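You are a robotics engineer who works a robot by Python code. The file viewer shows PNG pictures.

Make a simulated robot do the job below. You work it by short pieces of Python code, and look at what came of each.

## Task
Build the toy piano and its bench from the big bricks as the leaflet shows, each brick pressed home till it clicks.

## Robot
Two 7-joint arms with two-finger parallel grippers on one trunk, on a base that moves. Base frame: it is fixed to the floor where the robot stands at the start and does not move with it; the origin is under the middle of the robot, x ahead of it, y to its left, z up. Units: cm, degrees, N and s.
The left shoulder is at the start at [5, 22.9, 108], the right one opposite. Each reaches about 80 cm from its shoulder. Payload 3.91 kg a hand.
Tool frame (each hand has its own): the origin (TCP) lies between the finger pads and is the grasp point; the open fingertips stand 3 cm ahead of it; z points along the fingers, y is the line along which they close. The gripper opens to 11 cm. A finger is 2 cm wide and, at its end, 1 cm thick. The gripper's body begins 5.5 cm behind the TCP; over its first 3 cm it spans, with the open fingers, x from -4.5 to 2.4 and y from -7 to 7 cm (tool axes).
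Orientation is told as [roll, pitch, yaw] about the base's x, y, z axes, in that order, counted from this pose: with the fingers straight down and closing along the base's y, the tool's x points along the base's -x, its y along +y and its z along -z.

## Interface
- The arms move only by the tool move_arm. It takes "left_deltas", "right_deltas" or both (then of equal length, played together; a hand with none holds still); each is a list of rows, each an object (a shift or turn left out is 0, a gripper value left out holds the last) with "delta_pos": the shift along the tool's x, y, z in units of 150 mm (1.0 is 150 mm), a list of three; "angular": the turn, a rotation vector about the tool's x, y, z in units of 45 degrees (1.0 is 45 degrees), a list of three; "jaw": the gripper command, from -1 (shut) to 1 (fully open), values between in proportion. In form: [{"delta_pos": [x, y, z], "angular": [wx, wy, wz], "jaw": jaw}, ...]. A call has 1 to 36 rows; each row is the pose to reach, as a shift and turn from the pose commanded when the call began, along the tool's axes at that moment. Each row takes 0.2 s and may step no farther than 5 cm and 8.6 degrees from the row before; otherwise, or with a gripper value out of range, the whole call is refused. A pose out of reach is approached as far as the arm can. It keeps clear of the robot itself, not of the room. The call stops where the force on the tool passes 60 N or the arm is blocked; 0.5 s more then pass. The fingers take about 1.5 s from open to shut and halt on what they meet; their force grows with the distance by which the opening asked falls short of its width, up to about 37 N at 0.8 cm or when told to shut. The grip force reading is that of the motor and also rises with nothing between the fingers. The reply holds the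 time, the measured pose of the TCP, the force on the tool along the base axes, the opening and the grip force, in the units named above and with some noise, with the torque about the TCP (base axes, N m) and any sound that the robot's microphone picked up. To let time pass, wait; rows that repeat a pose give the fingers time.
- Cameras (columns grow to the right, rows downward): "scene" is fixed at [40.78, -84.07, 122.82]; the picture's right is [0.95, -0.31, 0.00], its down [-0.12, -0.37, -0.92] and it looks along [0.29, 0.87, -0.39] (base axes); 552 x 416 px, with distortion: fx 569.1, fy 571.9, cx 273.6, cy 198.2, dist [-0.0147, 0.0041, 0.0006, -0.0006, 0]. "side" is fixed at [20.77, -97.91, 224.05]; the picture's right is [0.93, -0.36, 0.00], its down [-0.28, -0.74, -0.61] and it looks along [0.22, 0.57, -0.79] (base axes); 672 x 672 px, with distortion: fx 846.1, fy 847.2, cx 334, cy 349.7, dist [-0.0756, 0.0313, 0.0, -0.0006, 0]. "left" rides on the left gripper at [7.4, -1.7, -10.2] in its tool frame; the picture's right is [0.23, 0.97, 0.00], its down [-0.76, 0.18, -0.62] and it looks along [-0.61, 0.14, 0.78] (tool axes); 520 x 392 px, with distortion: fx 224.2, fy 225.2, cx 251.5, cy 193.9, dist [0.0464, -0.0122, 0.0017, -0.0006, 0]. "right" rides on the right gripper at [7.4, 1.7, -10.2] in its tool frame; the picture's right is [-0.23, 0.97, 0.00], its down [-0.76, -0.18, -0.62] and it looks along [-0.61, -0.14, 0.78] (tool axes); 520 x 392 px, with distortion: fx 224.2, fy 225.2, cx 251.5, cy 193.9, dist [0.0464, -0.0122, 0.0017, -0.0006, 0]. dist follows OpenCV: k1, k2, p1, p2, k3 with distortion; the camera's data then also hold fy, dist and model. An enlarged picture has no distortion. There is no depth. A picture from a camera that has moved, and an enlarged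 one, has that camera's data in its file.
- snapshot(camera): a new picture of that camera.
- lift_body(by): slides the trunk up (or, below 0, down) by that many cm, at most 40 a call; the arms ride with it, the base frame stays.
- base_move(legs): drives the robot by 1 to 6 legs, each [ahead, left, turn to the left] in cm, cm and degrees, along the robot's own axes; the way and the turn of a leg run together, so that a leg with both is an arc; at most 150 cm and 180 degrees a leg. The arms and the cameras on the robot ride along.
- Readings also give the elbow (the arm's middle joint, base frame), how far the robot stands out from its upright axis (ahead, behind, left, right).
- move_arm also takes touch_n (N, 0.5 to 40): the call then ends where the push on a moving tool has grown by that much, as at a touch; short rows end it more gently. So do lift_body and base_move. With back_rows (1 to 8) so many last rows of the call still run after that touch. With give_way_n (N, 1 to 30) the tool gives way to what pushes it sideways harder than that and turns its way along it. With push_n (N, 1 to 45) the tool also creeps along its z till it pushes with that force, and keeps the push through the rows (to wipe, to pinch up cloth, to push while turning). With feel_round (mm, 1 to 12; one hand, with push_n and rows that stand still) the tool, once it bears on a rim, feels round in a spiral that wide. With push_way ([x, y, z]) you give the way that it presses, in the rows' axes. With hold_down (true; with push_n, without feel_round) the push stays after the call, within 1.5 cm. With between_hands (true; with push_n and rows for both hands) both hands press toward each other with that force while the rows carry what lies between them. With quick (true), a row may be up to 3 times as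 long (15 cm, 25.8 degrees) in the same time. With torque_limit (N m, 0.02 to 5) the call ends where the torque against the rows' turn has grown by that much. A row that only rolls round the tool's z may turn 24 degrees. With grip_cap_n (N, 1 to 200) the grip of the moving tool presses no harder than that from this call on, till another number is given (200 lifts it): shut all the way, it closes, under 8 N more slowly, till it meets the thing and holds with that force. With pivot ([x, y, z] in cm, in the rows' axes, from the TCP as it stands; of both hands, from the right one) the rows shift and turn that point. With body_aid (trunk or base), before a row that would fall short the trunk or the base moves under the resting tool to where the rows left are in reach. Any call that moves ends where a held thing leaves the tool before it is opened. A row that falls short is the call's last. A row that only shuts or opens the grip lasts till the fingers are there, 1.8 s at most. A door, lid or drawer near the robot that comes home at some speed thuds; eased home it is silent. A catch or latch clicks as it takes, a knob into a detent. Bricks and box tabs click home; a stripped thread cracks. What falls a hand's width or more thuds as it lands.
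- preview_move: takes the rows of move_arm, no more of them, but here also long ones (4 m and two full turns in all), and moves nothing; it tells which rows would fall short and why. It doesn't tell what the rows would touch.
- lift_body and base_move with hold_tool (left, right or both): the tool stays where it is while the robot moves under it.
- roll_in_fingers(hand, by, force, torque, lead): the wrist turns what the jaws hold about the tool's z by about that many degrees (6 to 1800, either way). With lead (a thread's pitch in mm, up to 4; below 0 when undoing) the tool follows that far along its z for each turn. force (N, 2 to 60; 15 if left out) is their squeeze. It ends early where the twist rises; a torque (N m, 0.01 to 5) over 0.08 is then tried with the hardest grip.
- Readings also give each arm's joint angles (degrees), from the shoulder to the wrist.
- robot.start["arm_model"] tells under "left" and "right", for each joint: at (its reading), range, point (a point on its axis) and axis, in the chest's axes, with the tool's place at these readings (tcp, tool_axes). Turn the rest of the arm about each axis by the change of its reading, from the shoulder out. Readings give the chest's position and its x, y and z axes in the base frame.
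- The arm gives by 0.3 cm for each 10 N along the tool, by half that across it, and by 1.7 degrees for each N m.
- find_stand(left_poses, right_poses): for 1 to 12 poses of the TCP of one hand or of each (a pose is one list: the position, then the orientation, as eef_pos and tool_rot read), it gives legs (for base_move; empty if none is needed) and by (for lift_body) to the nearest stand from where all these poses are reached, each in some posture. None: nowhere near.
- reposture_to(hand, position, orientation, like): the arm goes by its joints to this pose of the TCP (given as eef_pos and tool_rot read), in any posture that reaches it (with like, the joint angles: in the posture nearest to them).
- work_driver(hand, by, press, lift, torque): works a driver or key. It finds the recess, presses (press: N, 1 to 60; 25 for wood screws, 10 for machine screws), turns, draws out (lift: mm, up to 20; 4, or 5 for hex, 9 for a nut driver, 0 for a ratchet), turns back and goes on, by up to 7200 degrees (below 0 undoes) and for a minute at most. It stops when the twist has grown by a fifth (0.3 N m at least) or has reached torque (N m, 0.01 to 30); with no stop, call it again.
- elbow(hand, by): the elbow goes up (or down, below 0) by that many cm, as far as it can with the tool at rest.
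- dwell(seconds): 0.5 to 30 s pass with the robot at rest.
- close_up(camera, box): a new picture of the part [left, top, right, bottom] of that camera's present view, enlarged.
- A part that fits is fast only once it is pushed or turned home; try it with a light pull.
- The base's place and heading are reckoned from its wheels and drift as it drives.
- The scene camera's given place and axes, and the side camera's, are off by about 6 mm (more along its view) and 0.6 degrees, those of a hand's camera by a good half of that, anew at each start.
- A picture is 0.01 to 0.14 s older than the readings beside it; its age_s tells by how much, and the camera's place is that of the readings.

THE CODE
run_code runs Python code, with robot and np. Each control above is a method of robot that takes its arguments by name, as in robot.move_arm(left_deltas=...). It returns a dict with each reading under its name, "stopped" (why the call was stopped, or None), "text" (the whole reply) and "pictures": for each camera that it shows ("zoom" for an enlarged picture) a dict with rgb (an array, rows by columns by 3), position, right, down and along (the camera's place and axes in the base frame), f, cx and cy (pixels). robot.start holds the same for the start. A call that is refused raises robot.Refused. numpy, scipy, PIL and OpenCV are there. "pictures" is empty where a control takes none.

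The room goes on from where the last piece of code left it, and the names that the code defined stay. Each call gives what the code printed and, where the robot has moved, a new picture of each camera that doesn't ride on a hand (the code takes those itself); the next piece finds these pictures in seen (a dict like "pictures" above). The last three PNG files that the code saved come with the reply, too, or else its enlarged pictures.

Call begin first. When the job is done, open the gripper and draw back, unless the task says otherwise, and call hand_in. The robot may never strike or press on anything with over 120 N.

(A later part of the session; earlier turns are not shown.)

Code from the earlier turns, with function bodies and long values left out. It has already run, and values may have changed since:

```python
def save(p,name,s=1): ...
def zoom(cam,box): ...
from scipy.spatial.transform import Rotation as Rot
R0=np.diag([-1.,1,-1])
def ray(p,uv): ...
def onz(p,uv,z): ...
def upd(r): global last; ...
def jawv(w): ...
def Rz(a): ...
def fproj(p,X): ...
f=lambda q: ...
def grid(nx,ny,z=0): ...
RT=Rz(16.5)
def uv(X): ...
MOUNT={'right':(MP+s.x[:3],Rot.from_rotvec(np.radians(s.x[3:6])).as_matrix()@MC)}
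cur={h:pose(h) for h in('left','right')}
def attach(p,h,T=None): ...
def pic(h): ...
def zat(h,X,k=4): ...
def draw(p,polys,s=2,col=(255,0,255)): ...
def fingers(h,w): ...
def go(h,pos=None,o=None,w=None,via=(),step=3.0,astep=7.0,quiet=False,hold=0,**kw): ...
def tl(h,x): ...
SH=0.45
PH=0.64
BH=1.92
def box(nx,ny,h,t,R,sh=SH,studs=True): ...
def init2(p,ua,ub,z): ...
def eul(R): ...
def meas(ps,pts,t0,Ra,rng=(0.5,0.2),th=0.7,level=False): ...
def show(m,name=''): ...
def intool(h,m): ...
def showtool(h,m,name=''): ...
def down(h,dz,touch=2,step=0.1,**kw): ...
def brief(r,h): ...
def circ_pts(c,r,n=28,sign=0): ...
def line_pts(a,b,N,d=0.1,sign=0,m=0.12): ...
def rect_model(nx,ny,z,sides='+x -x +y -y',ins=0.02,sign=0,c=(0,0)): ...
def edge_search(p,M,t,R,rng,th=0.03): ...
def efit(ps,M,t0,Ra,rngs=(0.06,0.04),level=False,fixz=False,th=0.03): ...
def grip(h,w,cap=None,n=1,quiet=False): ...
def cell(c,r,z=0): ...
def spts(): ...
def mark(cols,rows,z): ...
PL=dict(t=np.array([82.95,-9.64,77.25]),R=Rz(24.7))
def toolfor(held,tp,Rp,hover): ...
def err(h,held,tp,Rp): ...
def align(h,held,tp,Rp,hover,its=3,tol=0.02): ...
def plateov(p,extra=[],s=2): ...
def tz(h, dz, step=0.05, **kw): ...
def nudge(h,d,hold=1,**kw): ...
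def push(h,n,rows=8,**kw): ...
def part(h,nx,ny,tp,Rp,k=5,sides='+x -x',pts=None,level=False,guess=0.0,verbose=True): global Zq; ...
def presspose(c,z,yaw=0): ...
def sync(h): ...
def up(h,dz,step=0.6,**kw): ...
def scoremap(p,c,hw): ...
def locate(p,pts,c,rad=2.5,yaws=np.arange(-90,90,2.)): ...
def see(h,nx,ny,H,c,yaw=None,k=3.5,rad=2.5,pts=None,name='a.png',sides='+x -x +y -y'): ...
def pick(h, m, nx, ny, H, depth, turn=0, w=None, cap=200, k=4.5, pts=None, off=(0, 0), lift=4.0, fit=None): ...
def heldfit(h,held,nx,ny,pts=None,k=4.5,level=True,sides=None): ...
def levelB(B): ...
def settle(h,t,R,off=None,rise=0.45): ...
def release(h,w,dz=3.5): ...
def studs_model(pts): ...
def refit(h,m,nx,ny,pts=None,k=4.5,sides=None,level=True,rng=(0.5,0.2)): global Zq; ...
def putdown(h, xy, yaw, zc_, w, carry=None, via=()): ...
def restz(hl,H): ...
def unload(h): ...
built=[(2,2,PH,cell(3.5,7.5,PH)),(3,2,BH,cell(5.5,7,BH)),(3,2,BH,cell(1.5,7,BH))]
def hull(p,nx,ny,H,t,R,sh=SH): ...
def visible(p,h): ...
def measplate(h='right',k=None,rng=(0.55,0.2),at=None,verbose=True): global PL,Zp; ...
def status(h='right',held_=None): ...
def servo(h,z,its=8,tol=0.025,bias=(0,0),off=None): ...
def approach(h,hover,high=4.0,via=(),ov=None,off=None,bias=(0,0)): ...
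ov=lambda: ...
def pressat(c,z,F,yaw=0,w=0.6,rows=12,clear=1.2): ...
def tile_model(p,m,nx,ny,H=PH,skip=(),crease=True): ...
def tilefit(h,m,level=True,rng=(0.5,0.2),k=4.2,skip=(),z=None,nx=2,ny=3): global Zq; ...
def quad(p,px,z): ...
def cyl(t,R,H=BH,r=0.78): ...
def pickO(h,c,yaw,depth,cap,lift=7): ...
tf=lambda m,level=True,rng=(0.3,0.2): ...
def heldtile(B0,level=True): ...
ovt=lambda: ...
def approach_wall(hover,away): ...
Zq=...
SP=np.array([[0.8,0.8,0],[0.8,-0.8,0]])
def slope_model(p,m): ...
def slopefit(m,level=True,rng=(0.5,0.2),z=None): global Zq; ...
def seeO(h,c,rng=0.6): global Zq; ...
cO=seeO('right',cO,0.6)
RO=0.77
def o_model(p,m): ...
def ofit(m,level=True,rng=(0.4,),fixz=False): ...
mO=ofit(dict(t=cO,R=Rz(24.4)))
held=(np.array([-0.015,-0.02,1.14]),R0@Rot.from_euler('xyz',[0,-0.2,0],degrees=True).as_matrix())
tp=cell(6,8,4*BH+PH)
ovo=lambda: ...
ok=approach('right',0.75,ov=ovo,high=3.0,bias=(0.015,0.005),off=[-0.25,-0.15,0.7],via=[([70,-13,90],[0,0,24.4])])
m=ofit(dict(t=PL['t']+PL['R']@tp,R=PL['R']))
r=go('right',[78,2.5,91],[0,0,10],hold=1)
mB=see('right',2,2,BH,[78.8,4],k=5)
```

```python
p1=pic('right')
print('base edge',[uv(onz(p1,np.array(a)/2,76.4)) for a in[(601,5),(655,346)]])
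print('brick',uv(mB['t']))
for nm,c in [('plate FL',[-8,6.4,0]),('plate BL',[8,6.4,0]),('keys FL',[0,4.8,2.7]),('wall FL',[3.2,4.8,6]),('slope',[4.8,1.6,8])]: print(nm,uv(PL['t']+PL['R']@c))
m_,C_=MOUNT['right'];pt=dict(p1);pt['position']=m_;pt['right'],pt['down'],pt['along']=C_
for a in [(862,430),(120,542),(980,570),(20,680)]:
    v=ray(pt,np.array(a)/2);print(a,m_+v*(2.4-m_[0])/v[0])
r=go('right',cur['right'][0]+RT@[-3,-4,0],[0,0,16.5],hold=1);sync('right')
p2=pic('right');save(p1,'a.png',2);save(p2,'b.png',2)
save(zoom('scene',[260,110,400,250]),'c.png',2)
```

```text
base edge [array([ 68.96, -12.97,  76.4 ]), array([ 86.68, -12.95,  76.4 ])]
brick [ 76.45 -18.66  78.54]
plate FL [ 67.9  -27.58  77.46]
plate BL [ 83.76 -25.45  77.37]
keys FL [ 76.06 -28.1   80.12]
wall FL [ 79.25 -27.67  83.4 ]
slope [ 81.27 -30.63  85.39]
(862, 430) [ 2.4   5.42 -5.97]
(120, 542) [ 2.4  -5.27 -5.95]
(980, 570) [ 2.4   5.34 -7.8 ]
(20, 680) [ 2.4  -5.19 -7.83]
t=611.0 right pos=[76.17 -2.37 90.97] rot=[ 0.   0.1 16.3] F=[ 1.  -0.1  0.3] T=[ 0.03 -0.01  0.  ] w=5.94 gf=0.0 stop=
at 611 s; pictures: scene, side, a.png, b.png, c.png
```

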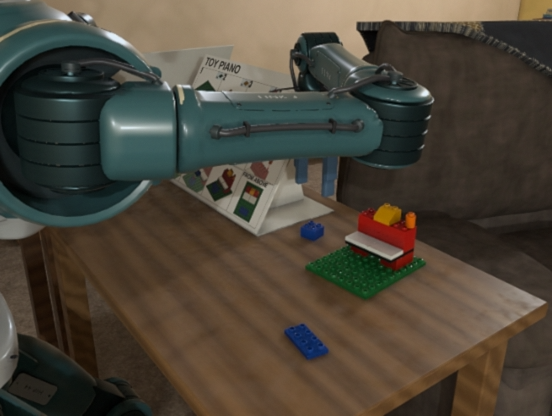

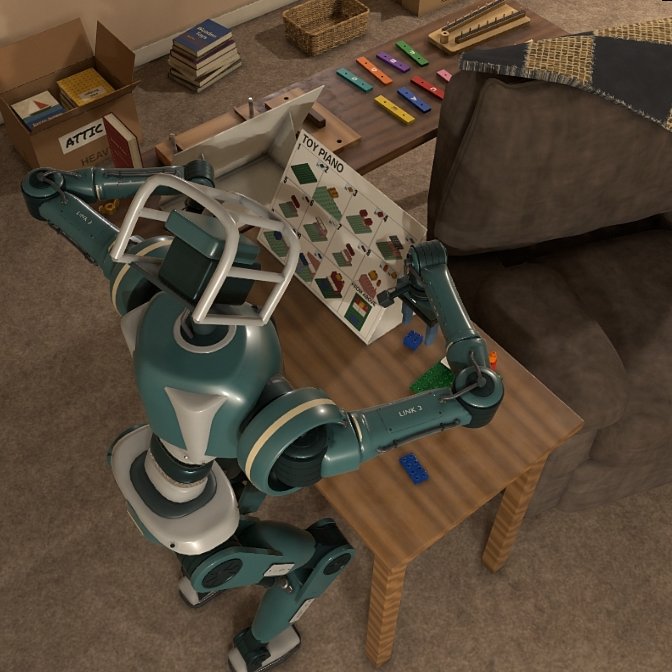

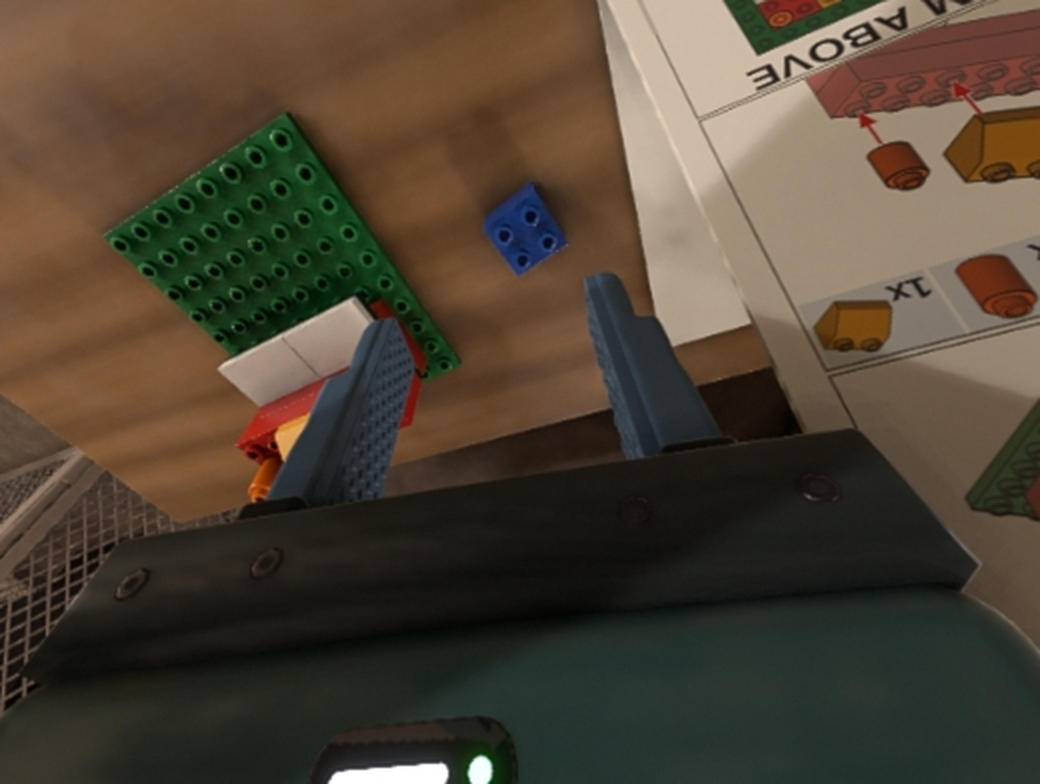

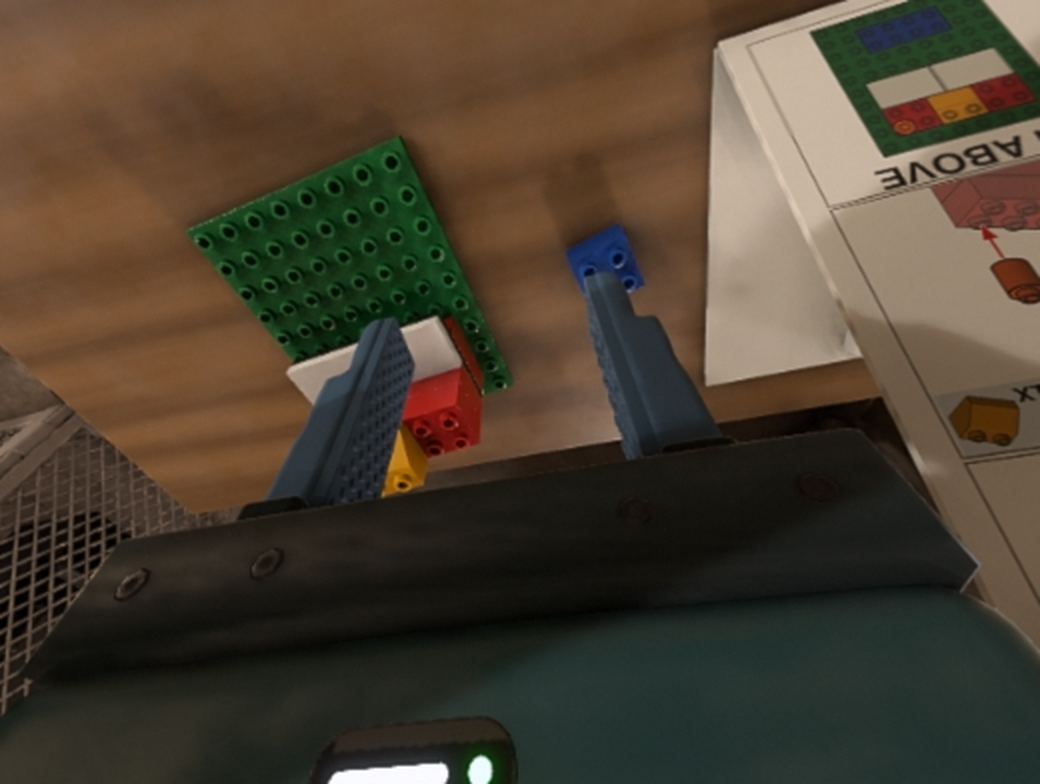

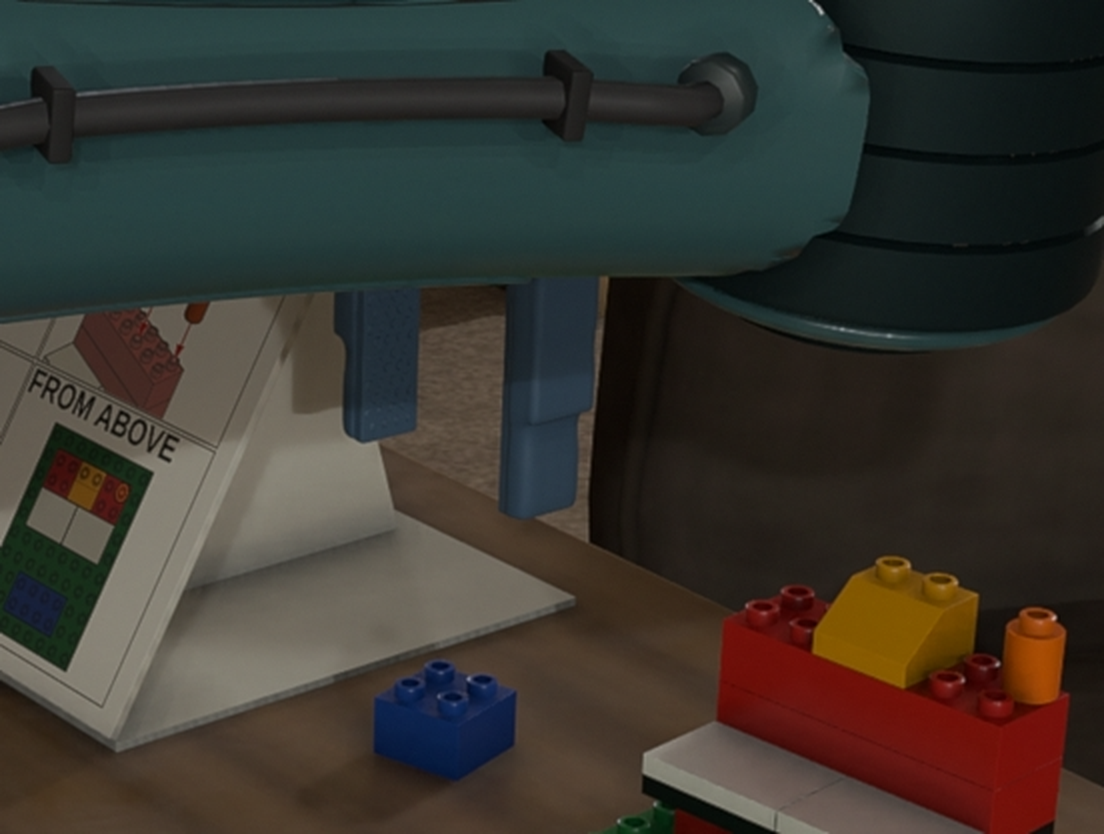

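```python
cB=RT@np.array([76.45,-20.25,0])
r=go('right',[cB[0],cB[1],88],[0,0,17],w=8.3,hold=2,touch_n=3);assert not r['stopped']
r=go('right',[cB[0],cB[1],82.8],[0,0,17],step=0.6,hold=1,touch_n=3);assert not r['stopped']
mB['R']=Rz(33.4);mB=refit('right',mB,2,2,k=4);show(mB);showtool('right',mB)
p=pic('right');save({'rgb':draw(p,fingers('right',8.3))},'a.png')
print('base edge check',fproj(p,RT@np.array([[72,-12.95,76.4],[80,-12.95,76.4]]).T.T.T).shape if False else '')
save(zoom('scene',[260,130,400,250]),'c.png',2)
```

```text
t=614.1 right pos=[79.19  2.32 88.  ] rot=[-0.1  0.2 17.4] F=[-0.2   0.34 -0.03] T=[ 0.    0.02 -0.02] w=8.26 gf=0.0 stop= 
t=616.7 right pos=[79.1   2.38 82.73] rot=[-0.1  0.2 17.4] F=[ 0.  -0.2 -0.3] T=[ 0.    0.03 -0.03] w=8.26 gf=0.0 stop= 
 t [78.579, 3.724, 78.589] rpy [ 0.   -0.   33.04] n 207 / 216 e 0.0029
 in tool [0.036, 1.503, 4.211] rot [ 0.   -0.   16.04]
base edge check
at 617 s; pictures: scene, side, a.png, c.png
```

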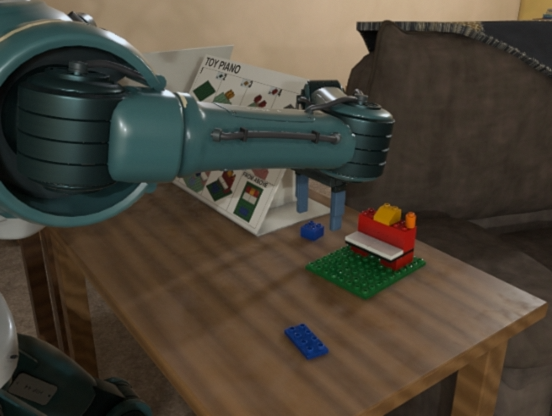

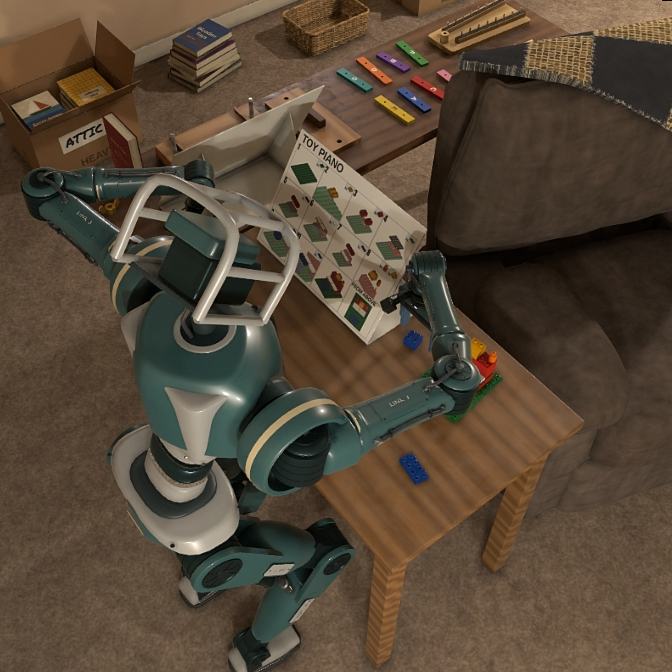

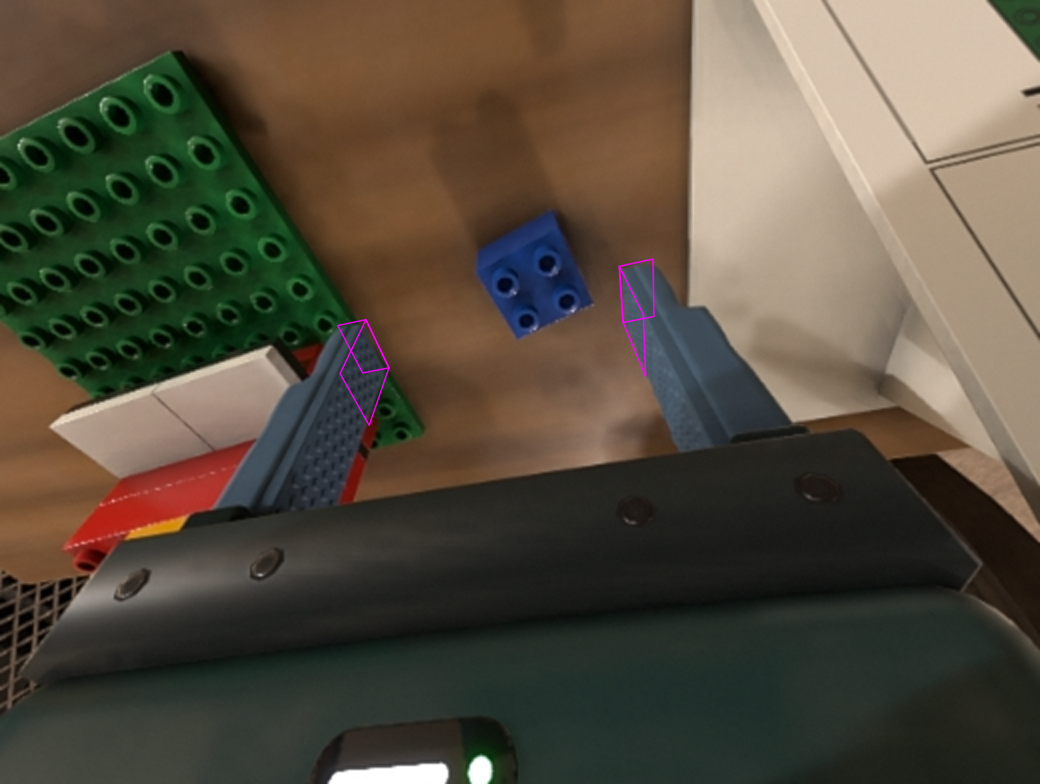

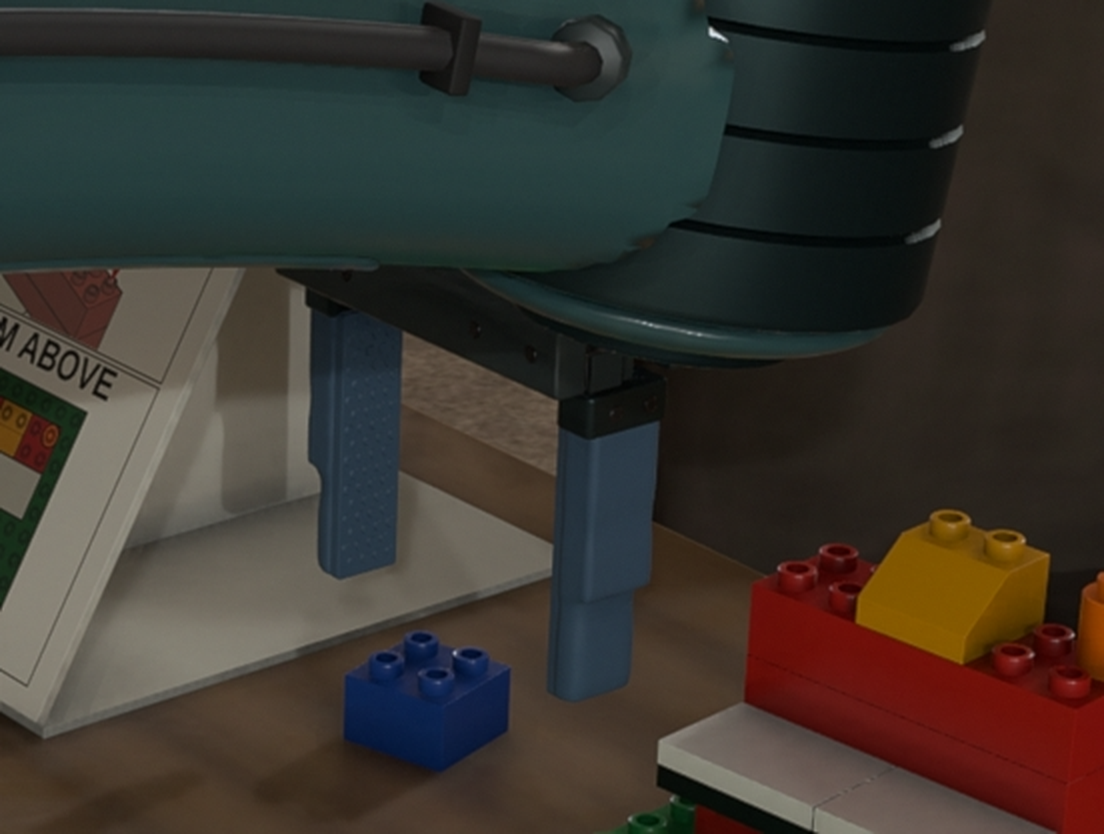

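```python
r=go('right',cur['right'][0]-[0,0,2.98],step=0.4,hold=1,touch_n=3);assert not r['stopped']
rows=[{'jaw':jawv(w)} for w in np.linspace(7.9,3.0,14)]
r=upd(robot.move_arm(right_deltas=rows,grip_cap_n=8));brief(r,'right')
grip('right',0,cap=200,n=3)
r=go('right',cur['right'][0]+RT@[-7,-0.3,4],via=[(cur['right'][0]+[0,0,2],cur['right'][1])],step=1.2,hold=1,touch_n=4);assert not r['stopped']
Zq=zat('right',tl('right',[0,0,1.5]),4.5)
t,y,s=locate(Zq,grid(2,2),tl('right',[0,0,1.22]),1.2,np.arange(0,36,2.));print(t,y,s)
m=refit('right',dict(t=t,R=Rz(y)),2,2,level=False);showtool('right',m,'held');held=intool('right',m)
save({'rgb':draw(Zq,box(2,2,BH,m['t'],m['R']))},'a.png')
```

```text
t=618.8 right pos=[78.9   2.4  79.82] rot=[-0.1  0.2 17.4] F=[-0.1 -0.3  0.5] T=[ 0.    0.   -0.01] w=8.26 gf=0.0 stop= 
t=622.5 right pos=[78.94  2.38 79.81] rot=[-0.1  0.2 17.4] F=[ 0.01  0.03 -0.08] T=[0.   0.   0.01] w=3.15 gf=9.7 stop= 
t=623.5 right pos=[78.94  2.38 79.81] rot=[-0.1  0.2 17.4] F=[0.13 0.14 0.14] T=[ 0.01  0.03 -0.01] w=3.07 gf=36.2 stop= 
t=627.6 right pos=[72.4   0.08 83.72] rot=[-0.1  0.1 17.4] F=[ 0.6  0.4 -0.1] T=[-0.02  0.    0.01] w=3.07 gf=36.4 stop= 
[72.38 -0.03 82.6 ] 16.0 1.1003479
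held in tool [0.044, -0.017, 1.202] rot [ 0.23 -0.43  0.2 ]
at 628 s; pictures: scene, side, a.png
```

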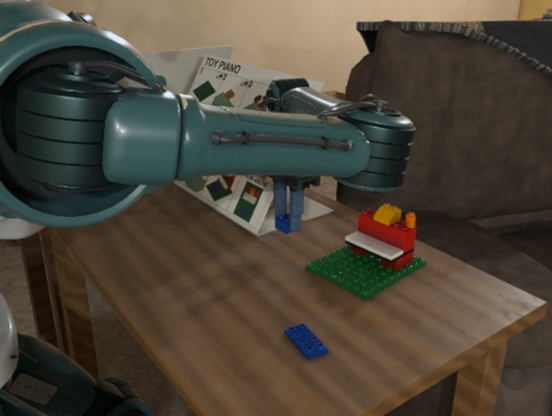

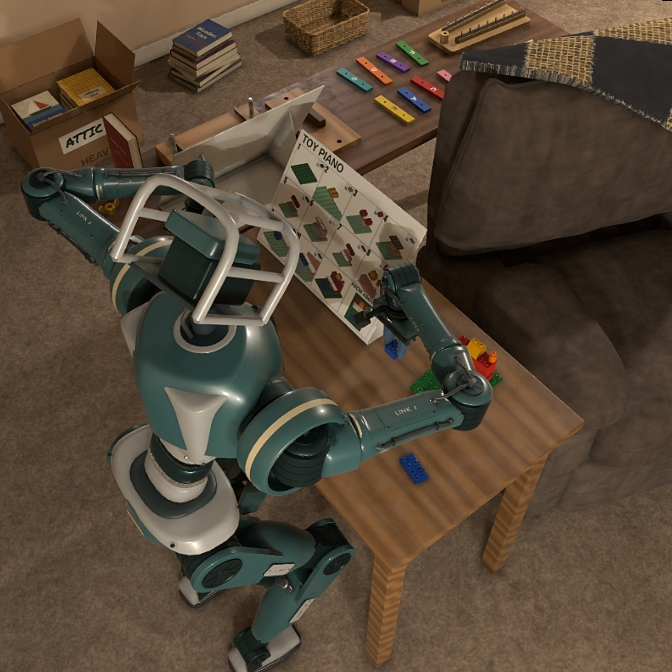

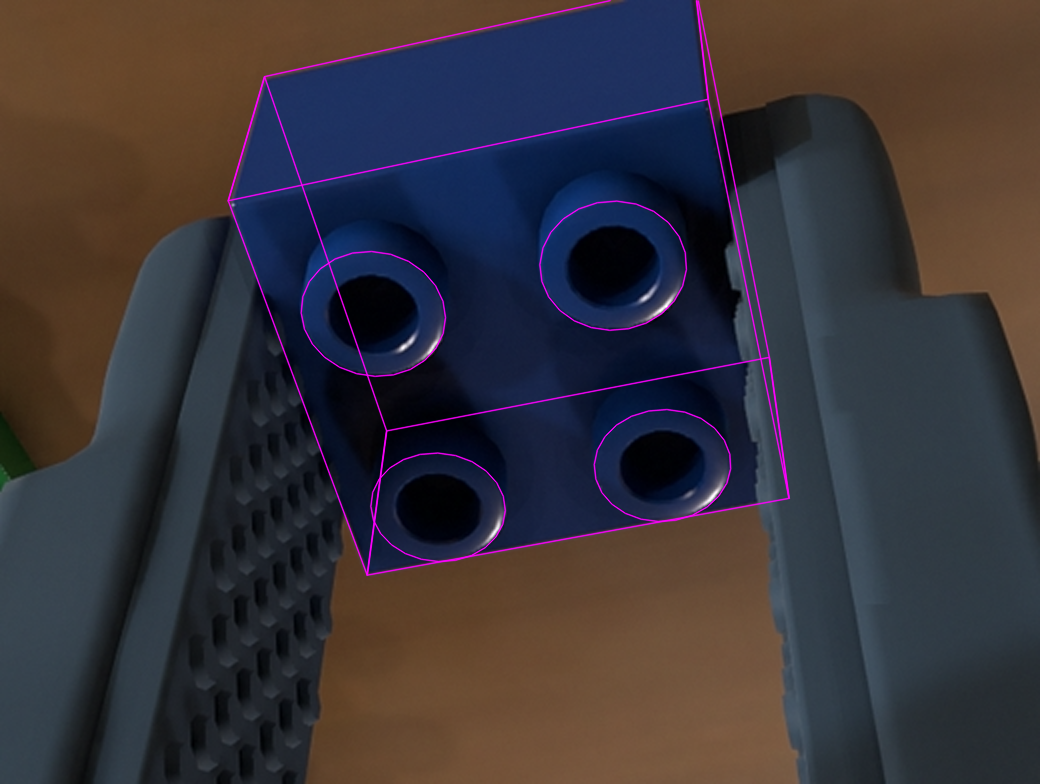

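```python
r=go('right',[74,-11,84.5],[0,0,24.3],hold=1,quiet=True);sync('right')
held=heldfit('right',(held[0],levelB(held[1])),2,2)
HB=(2,2,BH);KP=2.0;AT=[-0.5,0,3]
tp=cell(3.5,1.5,BH);Rp=np.eye(3)
ok=approach('right',0.75,ov=ov,high=3.5,bias=(0.015,0.005));print(ok)
if ok:
    r=tz('right',1.0,touch_n=5);status()
save({'rgb':plateov(Zp,ov())},'b.png')
```

```text
held in tool [0.056, -0.013, 1.182] rot [-0.    0.    0.13]
plate t [83.05, -9.872, 77.329] rpy [-0.05 -0.15 24.01] n 25 / 25 e 0.0034
  err [0.061, -0.112, 1.3] [-0.   -0.25  0.12] n 21 / 21
  err [0.089, -0.012, 0.696] [ 0.01  0.17 -0.05] n 23 / 23
  err [-0.044, 0.041, 0.823] [-0.05  0.17 -0.  ] n 22 / 22
  err [-0.001, 0.002, 0.755] [-0.01  0.2  -0.06] n 22 / 22
True
t=642.4 right pos=[ 78.64 -11.73  80.74] rot=[ 0.2  0.3 24.1] F=[0.  0.  0.1] T=[-0.03 -0.03  0.  ] w=3.07 gf=36.4 stop=stopped in row 16 (right hand): the force on the tool changed by as much as was asked; the commanded pose now  
  err [0.031, 0.018, 0.299] [-0.03  0.22 -0.05] n 23 / 23
at 642 s; pictures: scene, side, a.png, b.png
```

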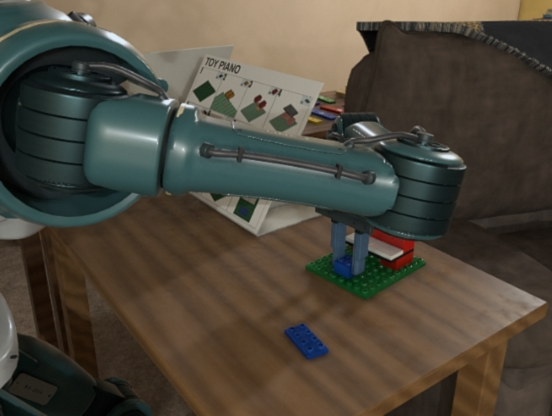

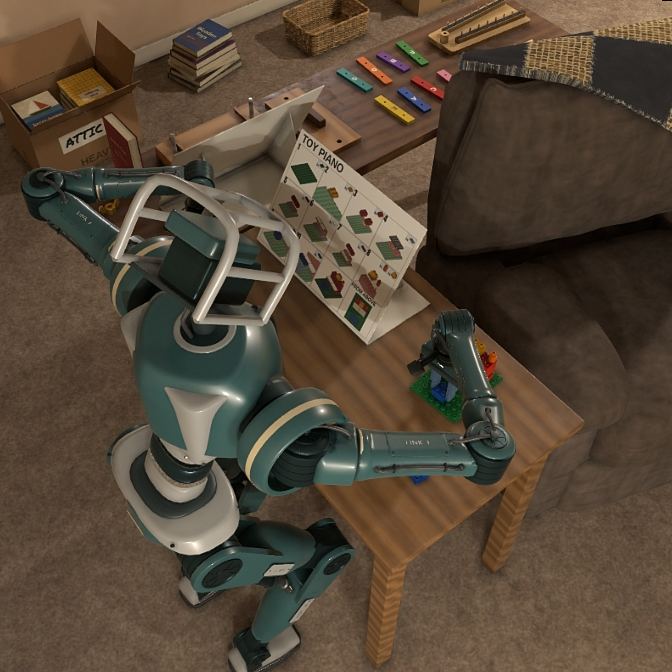

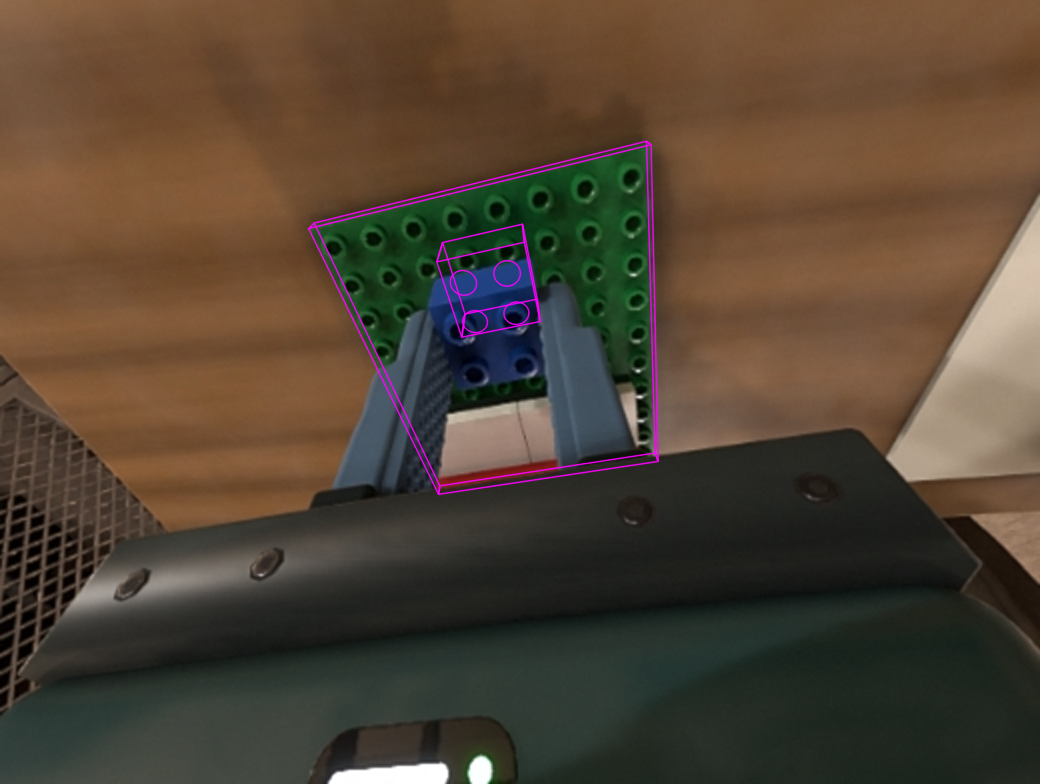

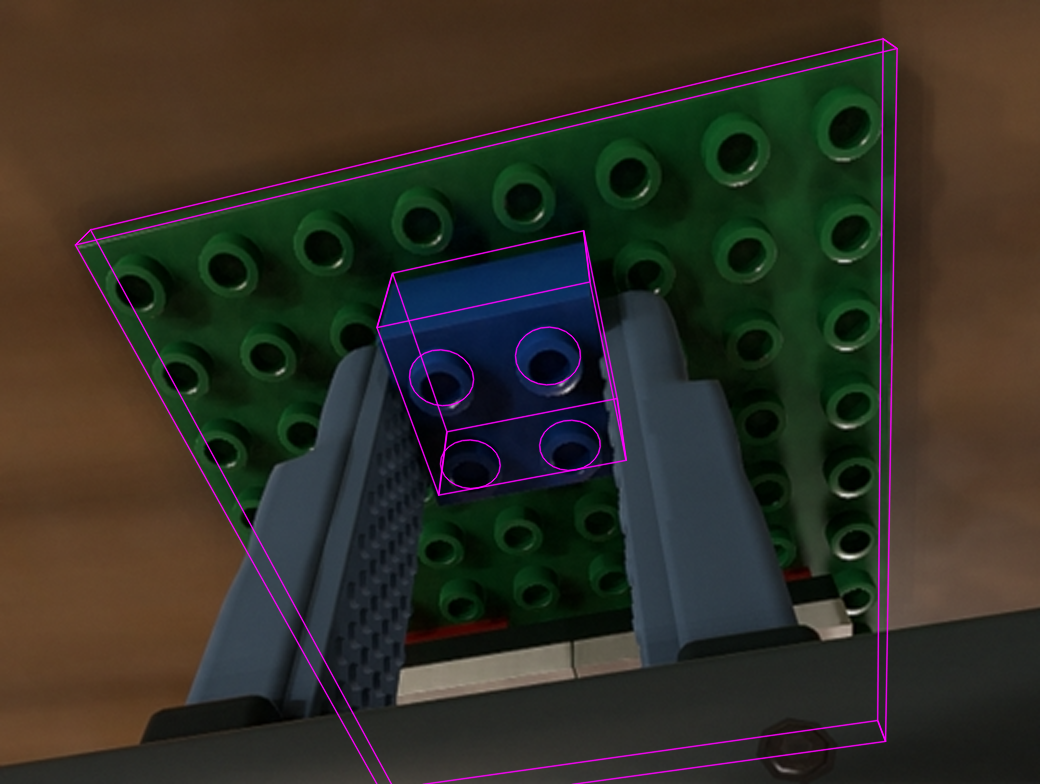

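```python
r=push('right',22,12)
d,e=status()
assert r.get('heard')=='click'
release('right',4.4,dz=3.5);HB=None
built.append((2,2,BH,tp));mark([3,4],[1,2],BH)
measplate();m,d,e=part('right',2,2,tp,Rp,sides=None,level=True)
r=go('right',[64.5,-25.7,85.5],[0,0,8],w=8,via=[([72,-16,86],[0,0,20])],hold=1);sync('right')
mP=see('right',2,4,PH,[65.7,-25.5],k=3.5,name='c.png')
held=pick('right',mP,2,4,PH,0.5,w=7.9,k=3.6,lift=5)
held=heldfit('right',(held[0],levelB(held[1])),2,4,k=3.6)
HB=(2,4,PH);KP=1.9;AT=[0,0,3]
tp=cell(3.5,1.5,BH+PH);Rp=np.eye(3)
ok=approach('right',0.75,ov=ov,high=3.0,bias=(0.02,0.01),via=[([72,-16,85.5],[0,0,20])]);print(ok)
if ok:
    r=tz('right',1.0,touch_n=5);status()
save({'rgb':plateov(Zp,ov())},'b.png')
```

```text
t=644.9 right pos=[ 78.58 -11.73  80.21] rot=[ 0.1  0.2 24. ] F=[-2.77 -3.79 18.84] T=[-0.13  0.12  0.02] w=3.07 gf=36.0 stop= {'heard': 'click'}
  err [0.027, 0.023, -0.009] [-0.09  0.1  -0.1 ] n 22 / 22
  unload [21.39, 6.86, 1.9]
plate t [82.782, -9.736, 77.213] rpy [ 0.11  0.12 24.18] n 30 / 30 e 0.0058
  part off [0.028, 0.018, -0.014] [ 0.   -0.   -0.17] 202 / 216
t=652.7 right pos=[ 64.24 -25.94  85.66] rot=[0.2 0.  8.2] F=[ 0.1 -0.8  0.5] T=[0.01 0.01 0.03] w=8.02 gf=0.0 stop= 
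score 1.16 seen t [65.727, -25.684, 77.414] rpy [0.   0.   8.76] n 535 / 611 e 0.0066
pre in tool [0.078, -0.008, 3.594] rot [ 0.   -0.   -0.09]
at in tool [0.032, 0.044, 1.979] rot [ 0.   -0.   -0.03]
t=656.9 right pos=[ 66.03 -25.74  79.34] rot=[-0.3  0.   8.7] F=[ 0.19  0.05 -0.01] T=[ 0.    0.01 -0.01] w=6.27 gf=36.9 stop= 
held in tool [0.033, -0.018, 1.915] rot [ 0.54 -0.48  0.27]
good 402 432 w 6.27
held in tool [0.031, -0.017, 1.919] rot [ 0.   -0.   -0.01]
plate t [82.456, -9.944, 77.288] rpy [ 0.09 -0.08 24.31] n 16 / 16 e 0.0038
  err [-0.029, -0.061, 1.204] [ 0.03  0.16 -0.17] n 15 / 15
  err [-0.035, -0.033, 0.715] [-0.17 -0.05  0.14] n 13 / 13
  err [0.082, -0.021, 0.813] [-0.22 -0.07 -0.1 ] n 13 / 13
  err [-0.026, -0.003, 0.788] [0.04 0.28 0.12] n 13 / 13
  err [0.026, 0.071, 0.727] [ 0.02  0.27 -0.07] n 13 / 13
  err [0.016, 0.089, 0.692] [-0.03  0.28 -0.02] n 13 / 13
  err [-0.028, -0.016, 0.743] [-0.03  0.15  0.02] n 13 / 13
  err [-0.018, -0.048, 0.774] [-0.07  0.15  0.09] n 13 / 13
  err [-0.029, 0.076, 0.785] [-0.16  0.18  0.09] n 13 / 13
False
at 681 s; pictures: scene, side, c.png, a.png, b.png
```

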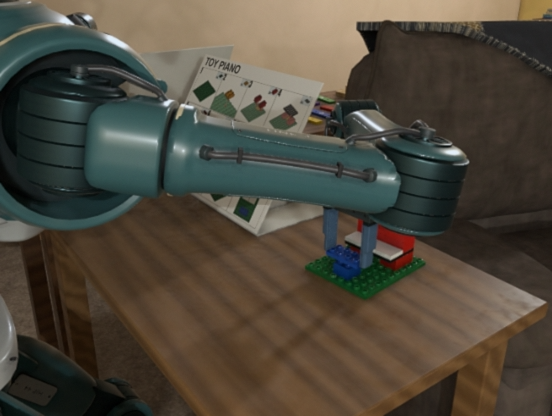

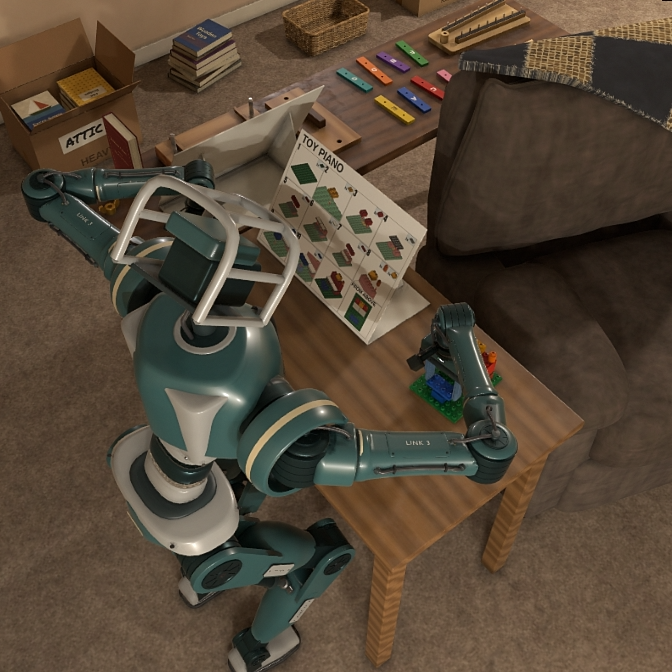

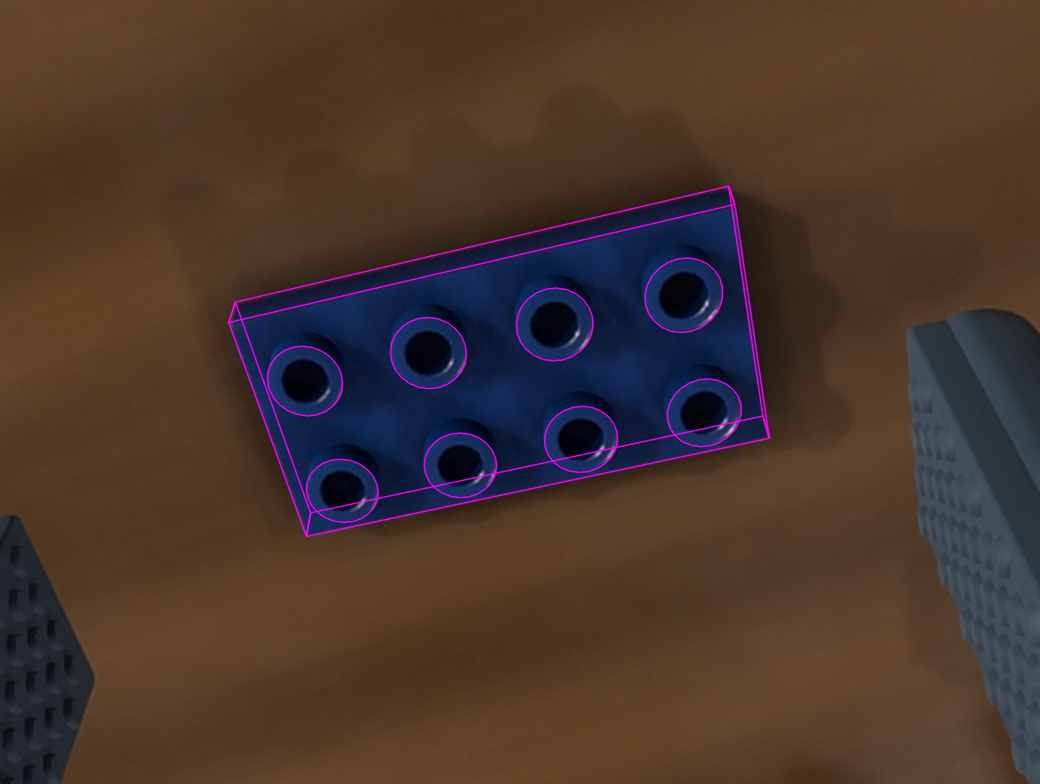

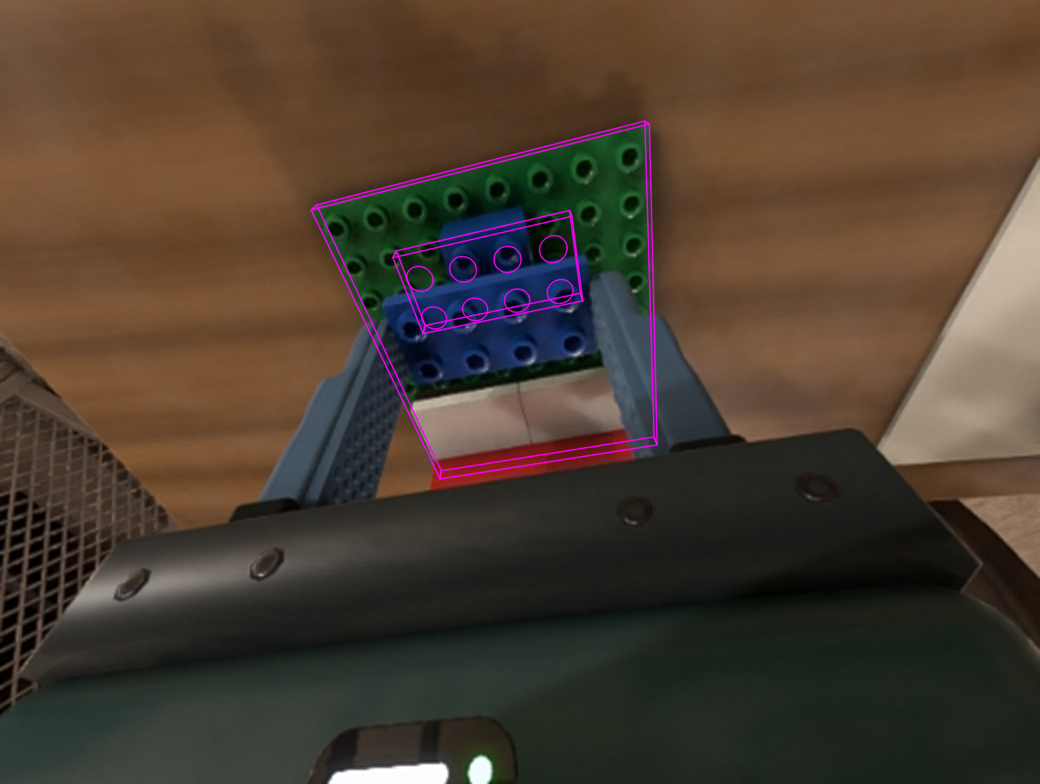

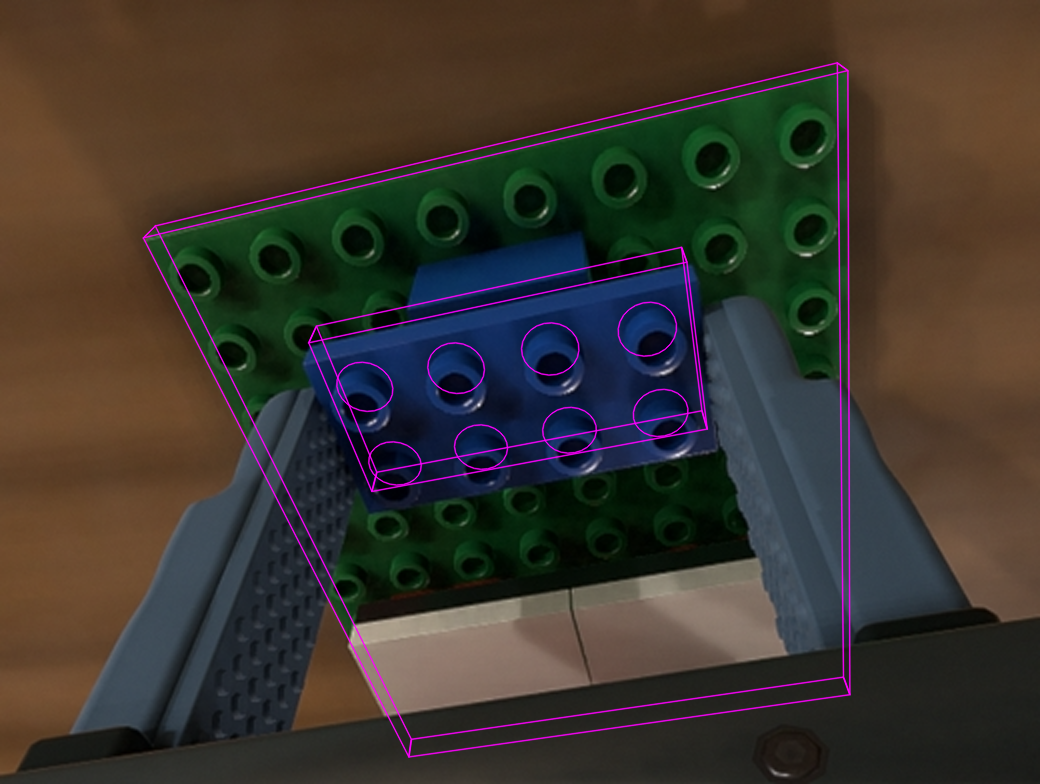

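```python
for j in range(3):
    ok=servo('right',0.75,bias=(0.02,0.012),tol=0.03)
    if ok: break
print(ok)
if ok:
    r=tz('right',1.0,touch_n=5);d,e=status()
    if d[2]<0.36:
        r=push('right',22,12);status()
save({'rgb':plateov(Zp,ov())},'b.png')
```

```text
err [-0.029, 0.076, 0.786] [-0.16  0.18  0.08] n 13 / 13
  err [0.076, -0.031, 0.673] [-0.19  0.08  0.14] n 13 / 13
  err [0.078, -0.029, 0.753] [-0.22  0.05  0.16] n 13 / 13
  err [-0.041, 0.03, 0.717] [ 0.52  0.02 -0.09] n 13 / 13
  err [0.072, 0.049, 0.816] [ 0.48  0.01 -0.14] n 14 / 14
  err [-0.038, -0.01, 0.791] [ 0.42 -0.04 -0.08] n 13 / 13
  err [-0.096, 0.012, 0.783] [ 0.45 -0.07 -0.03] n 13 / 13
  err [0.091, 0.012, 0.725] [ 0.34 -0.03 -0.03] n 13 / 13
  err [-0.003, -0.006, 0.766] [ 0.34 -0.03 -0.02] n 13 / 13
True
t=703.6 right pos=[ 78.46 -11.63  82.  ] rot=[ 0.6 -0.1 24.3] F=[-0.4  0.5  0.6] T=[-0.02 -0.02 -0.04] w=6.27 gf=36.9 stop=stopped in row 16 (right hand): the force on the tool changed by as much as was asked; the commanded pose now  
  err [0.034, 0.004, 0.305] [ 0.4  -0.13  0.01] n 18 / 18
t=706.2 right pos=[ 78.43 -11.68  81.8 ] rot=[ 0.2 -0.2 24.3] F=[-2.63 -2.9  18.74] T=[-0.32  0.05 -0.04] w=6.27 gf=36.7 stop= {'heard': 'click'}
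  err [0.038, 0.016, -0.018] [ 0.01 -0.25 -0.03] n 18 / 18
at 706 s; pictures: scene, side, b.png
```

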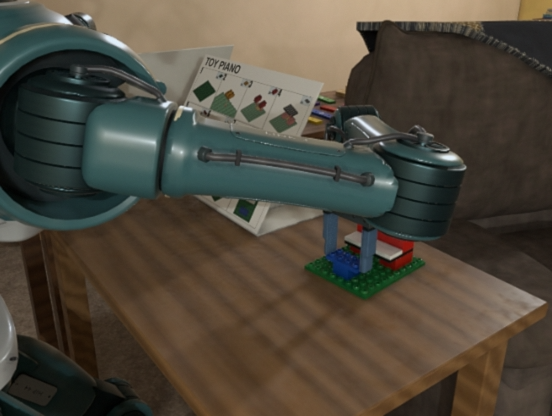

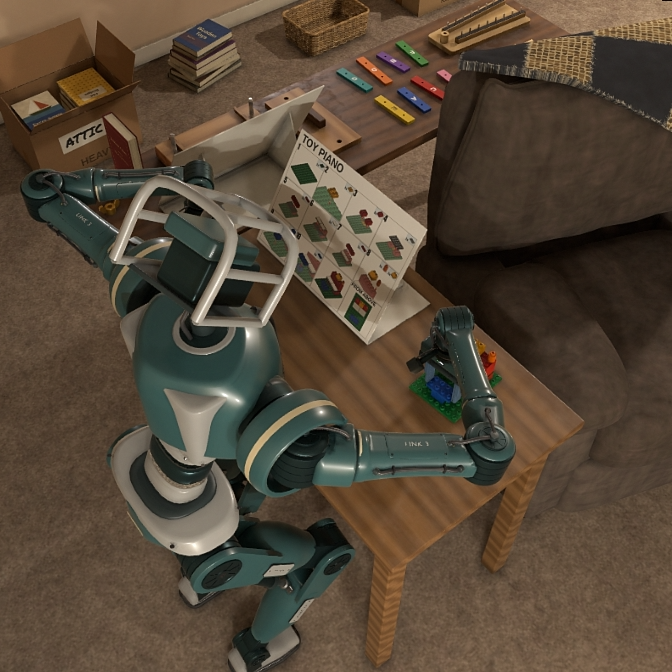

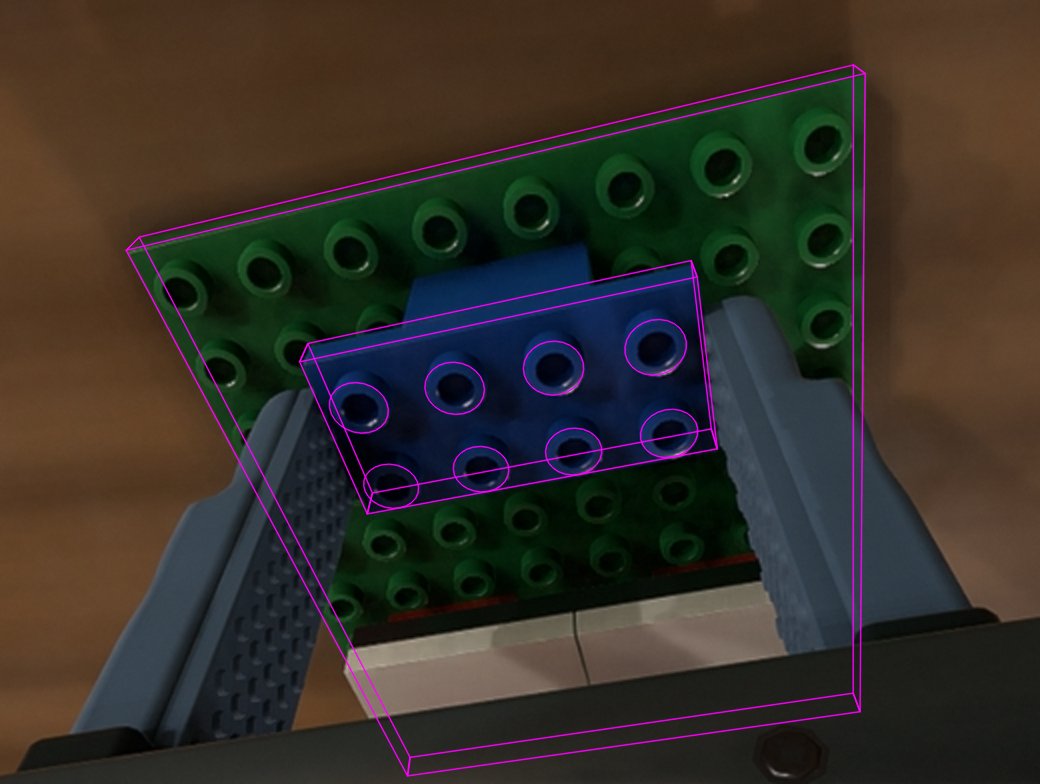

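```python
release('right',8.0,dz=4);HB=None
built.append((2,4,PH,tp));mark([2,3,4,5],[1,2],BH+PH)
r=go('right',PL['t']+PL['R']@[3,0,17],[0,0,24.3],w=11,via=[(cur['right'][0]+[0,0,7],cur['right'][1])],hold=2);sync('right')
measplate(k=2.6,at=PL['t']+PL['R']@[0,0,3])
save({'rgb':np.rot90(Zp['rgb'],2)},'a.png',2)
r=go('right',[62,-24,97],[0,0,16],via=[([72,-18,97],[0,0,20])],hold=1)
z1=zoom('scene',[300,195,435,300]);z2=zoom('side',[400,325,512,437])
save(z1,'b.png',2);save(z2,'c.png',1.5)
```

```text
unload [21.45, 7.27, 2.03, 0.32]
t=714.7 right pos=[85.57 -8.39 94.31] rot=[ 0.1  0.4 24.2] F=[1.12 0.27 0.27] T=[ 0.01  0.07 -0.01] w=10.97 gf=0.1 stop= 
plate t [82.699, -9.762, 77.198] rpy [ 0.03  0.35 24.33] n 31 / 34 e 0.0104
t=717.4 right pos=[ 62.19 -24.16  96.81] rot=[-0.2  0.  16.4] F=[-0.4  0.  -0.6] T=[ 0.   -0.03  0.  ] w=10.97 gf=0.0 stop=
at 717 s; pictures: scene, side, a.png, b.png, c.png
```

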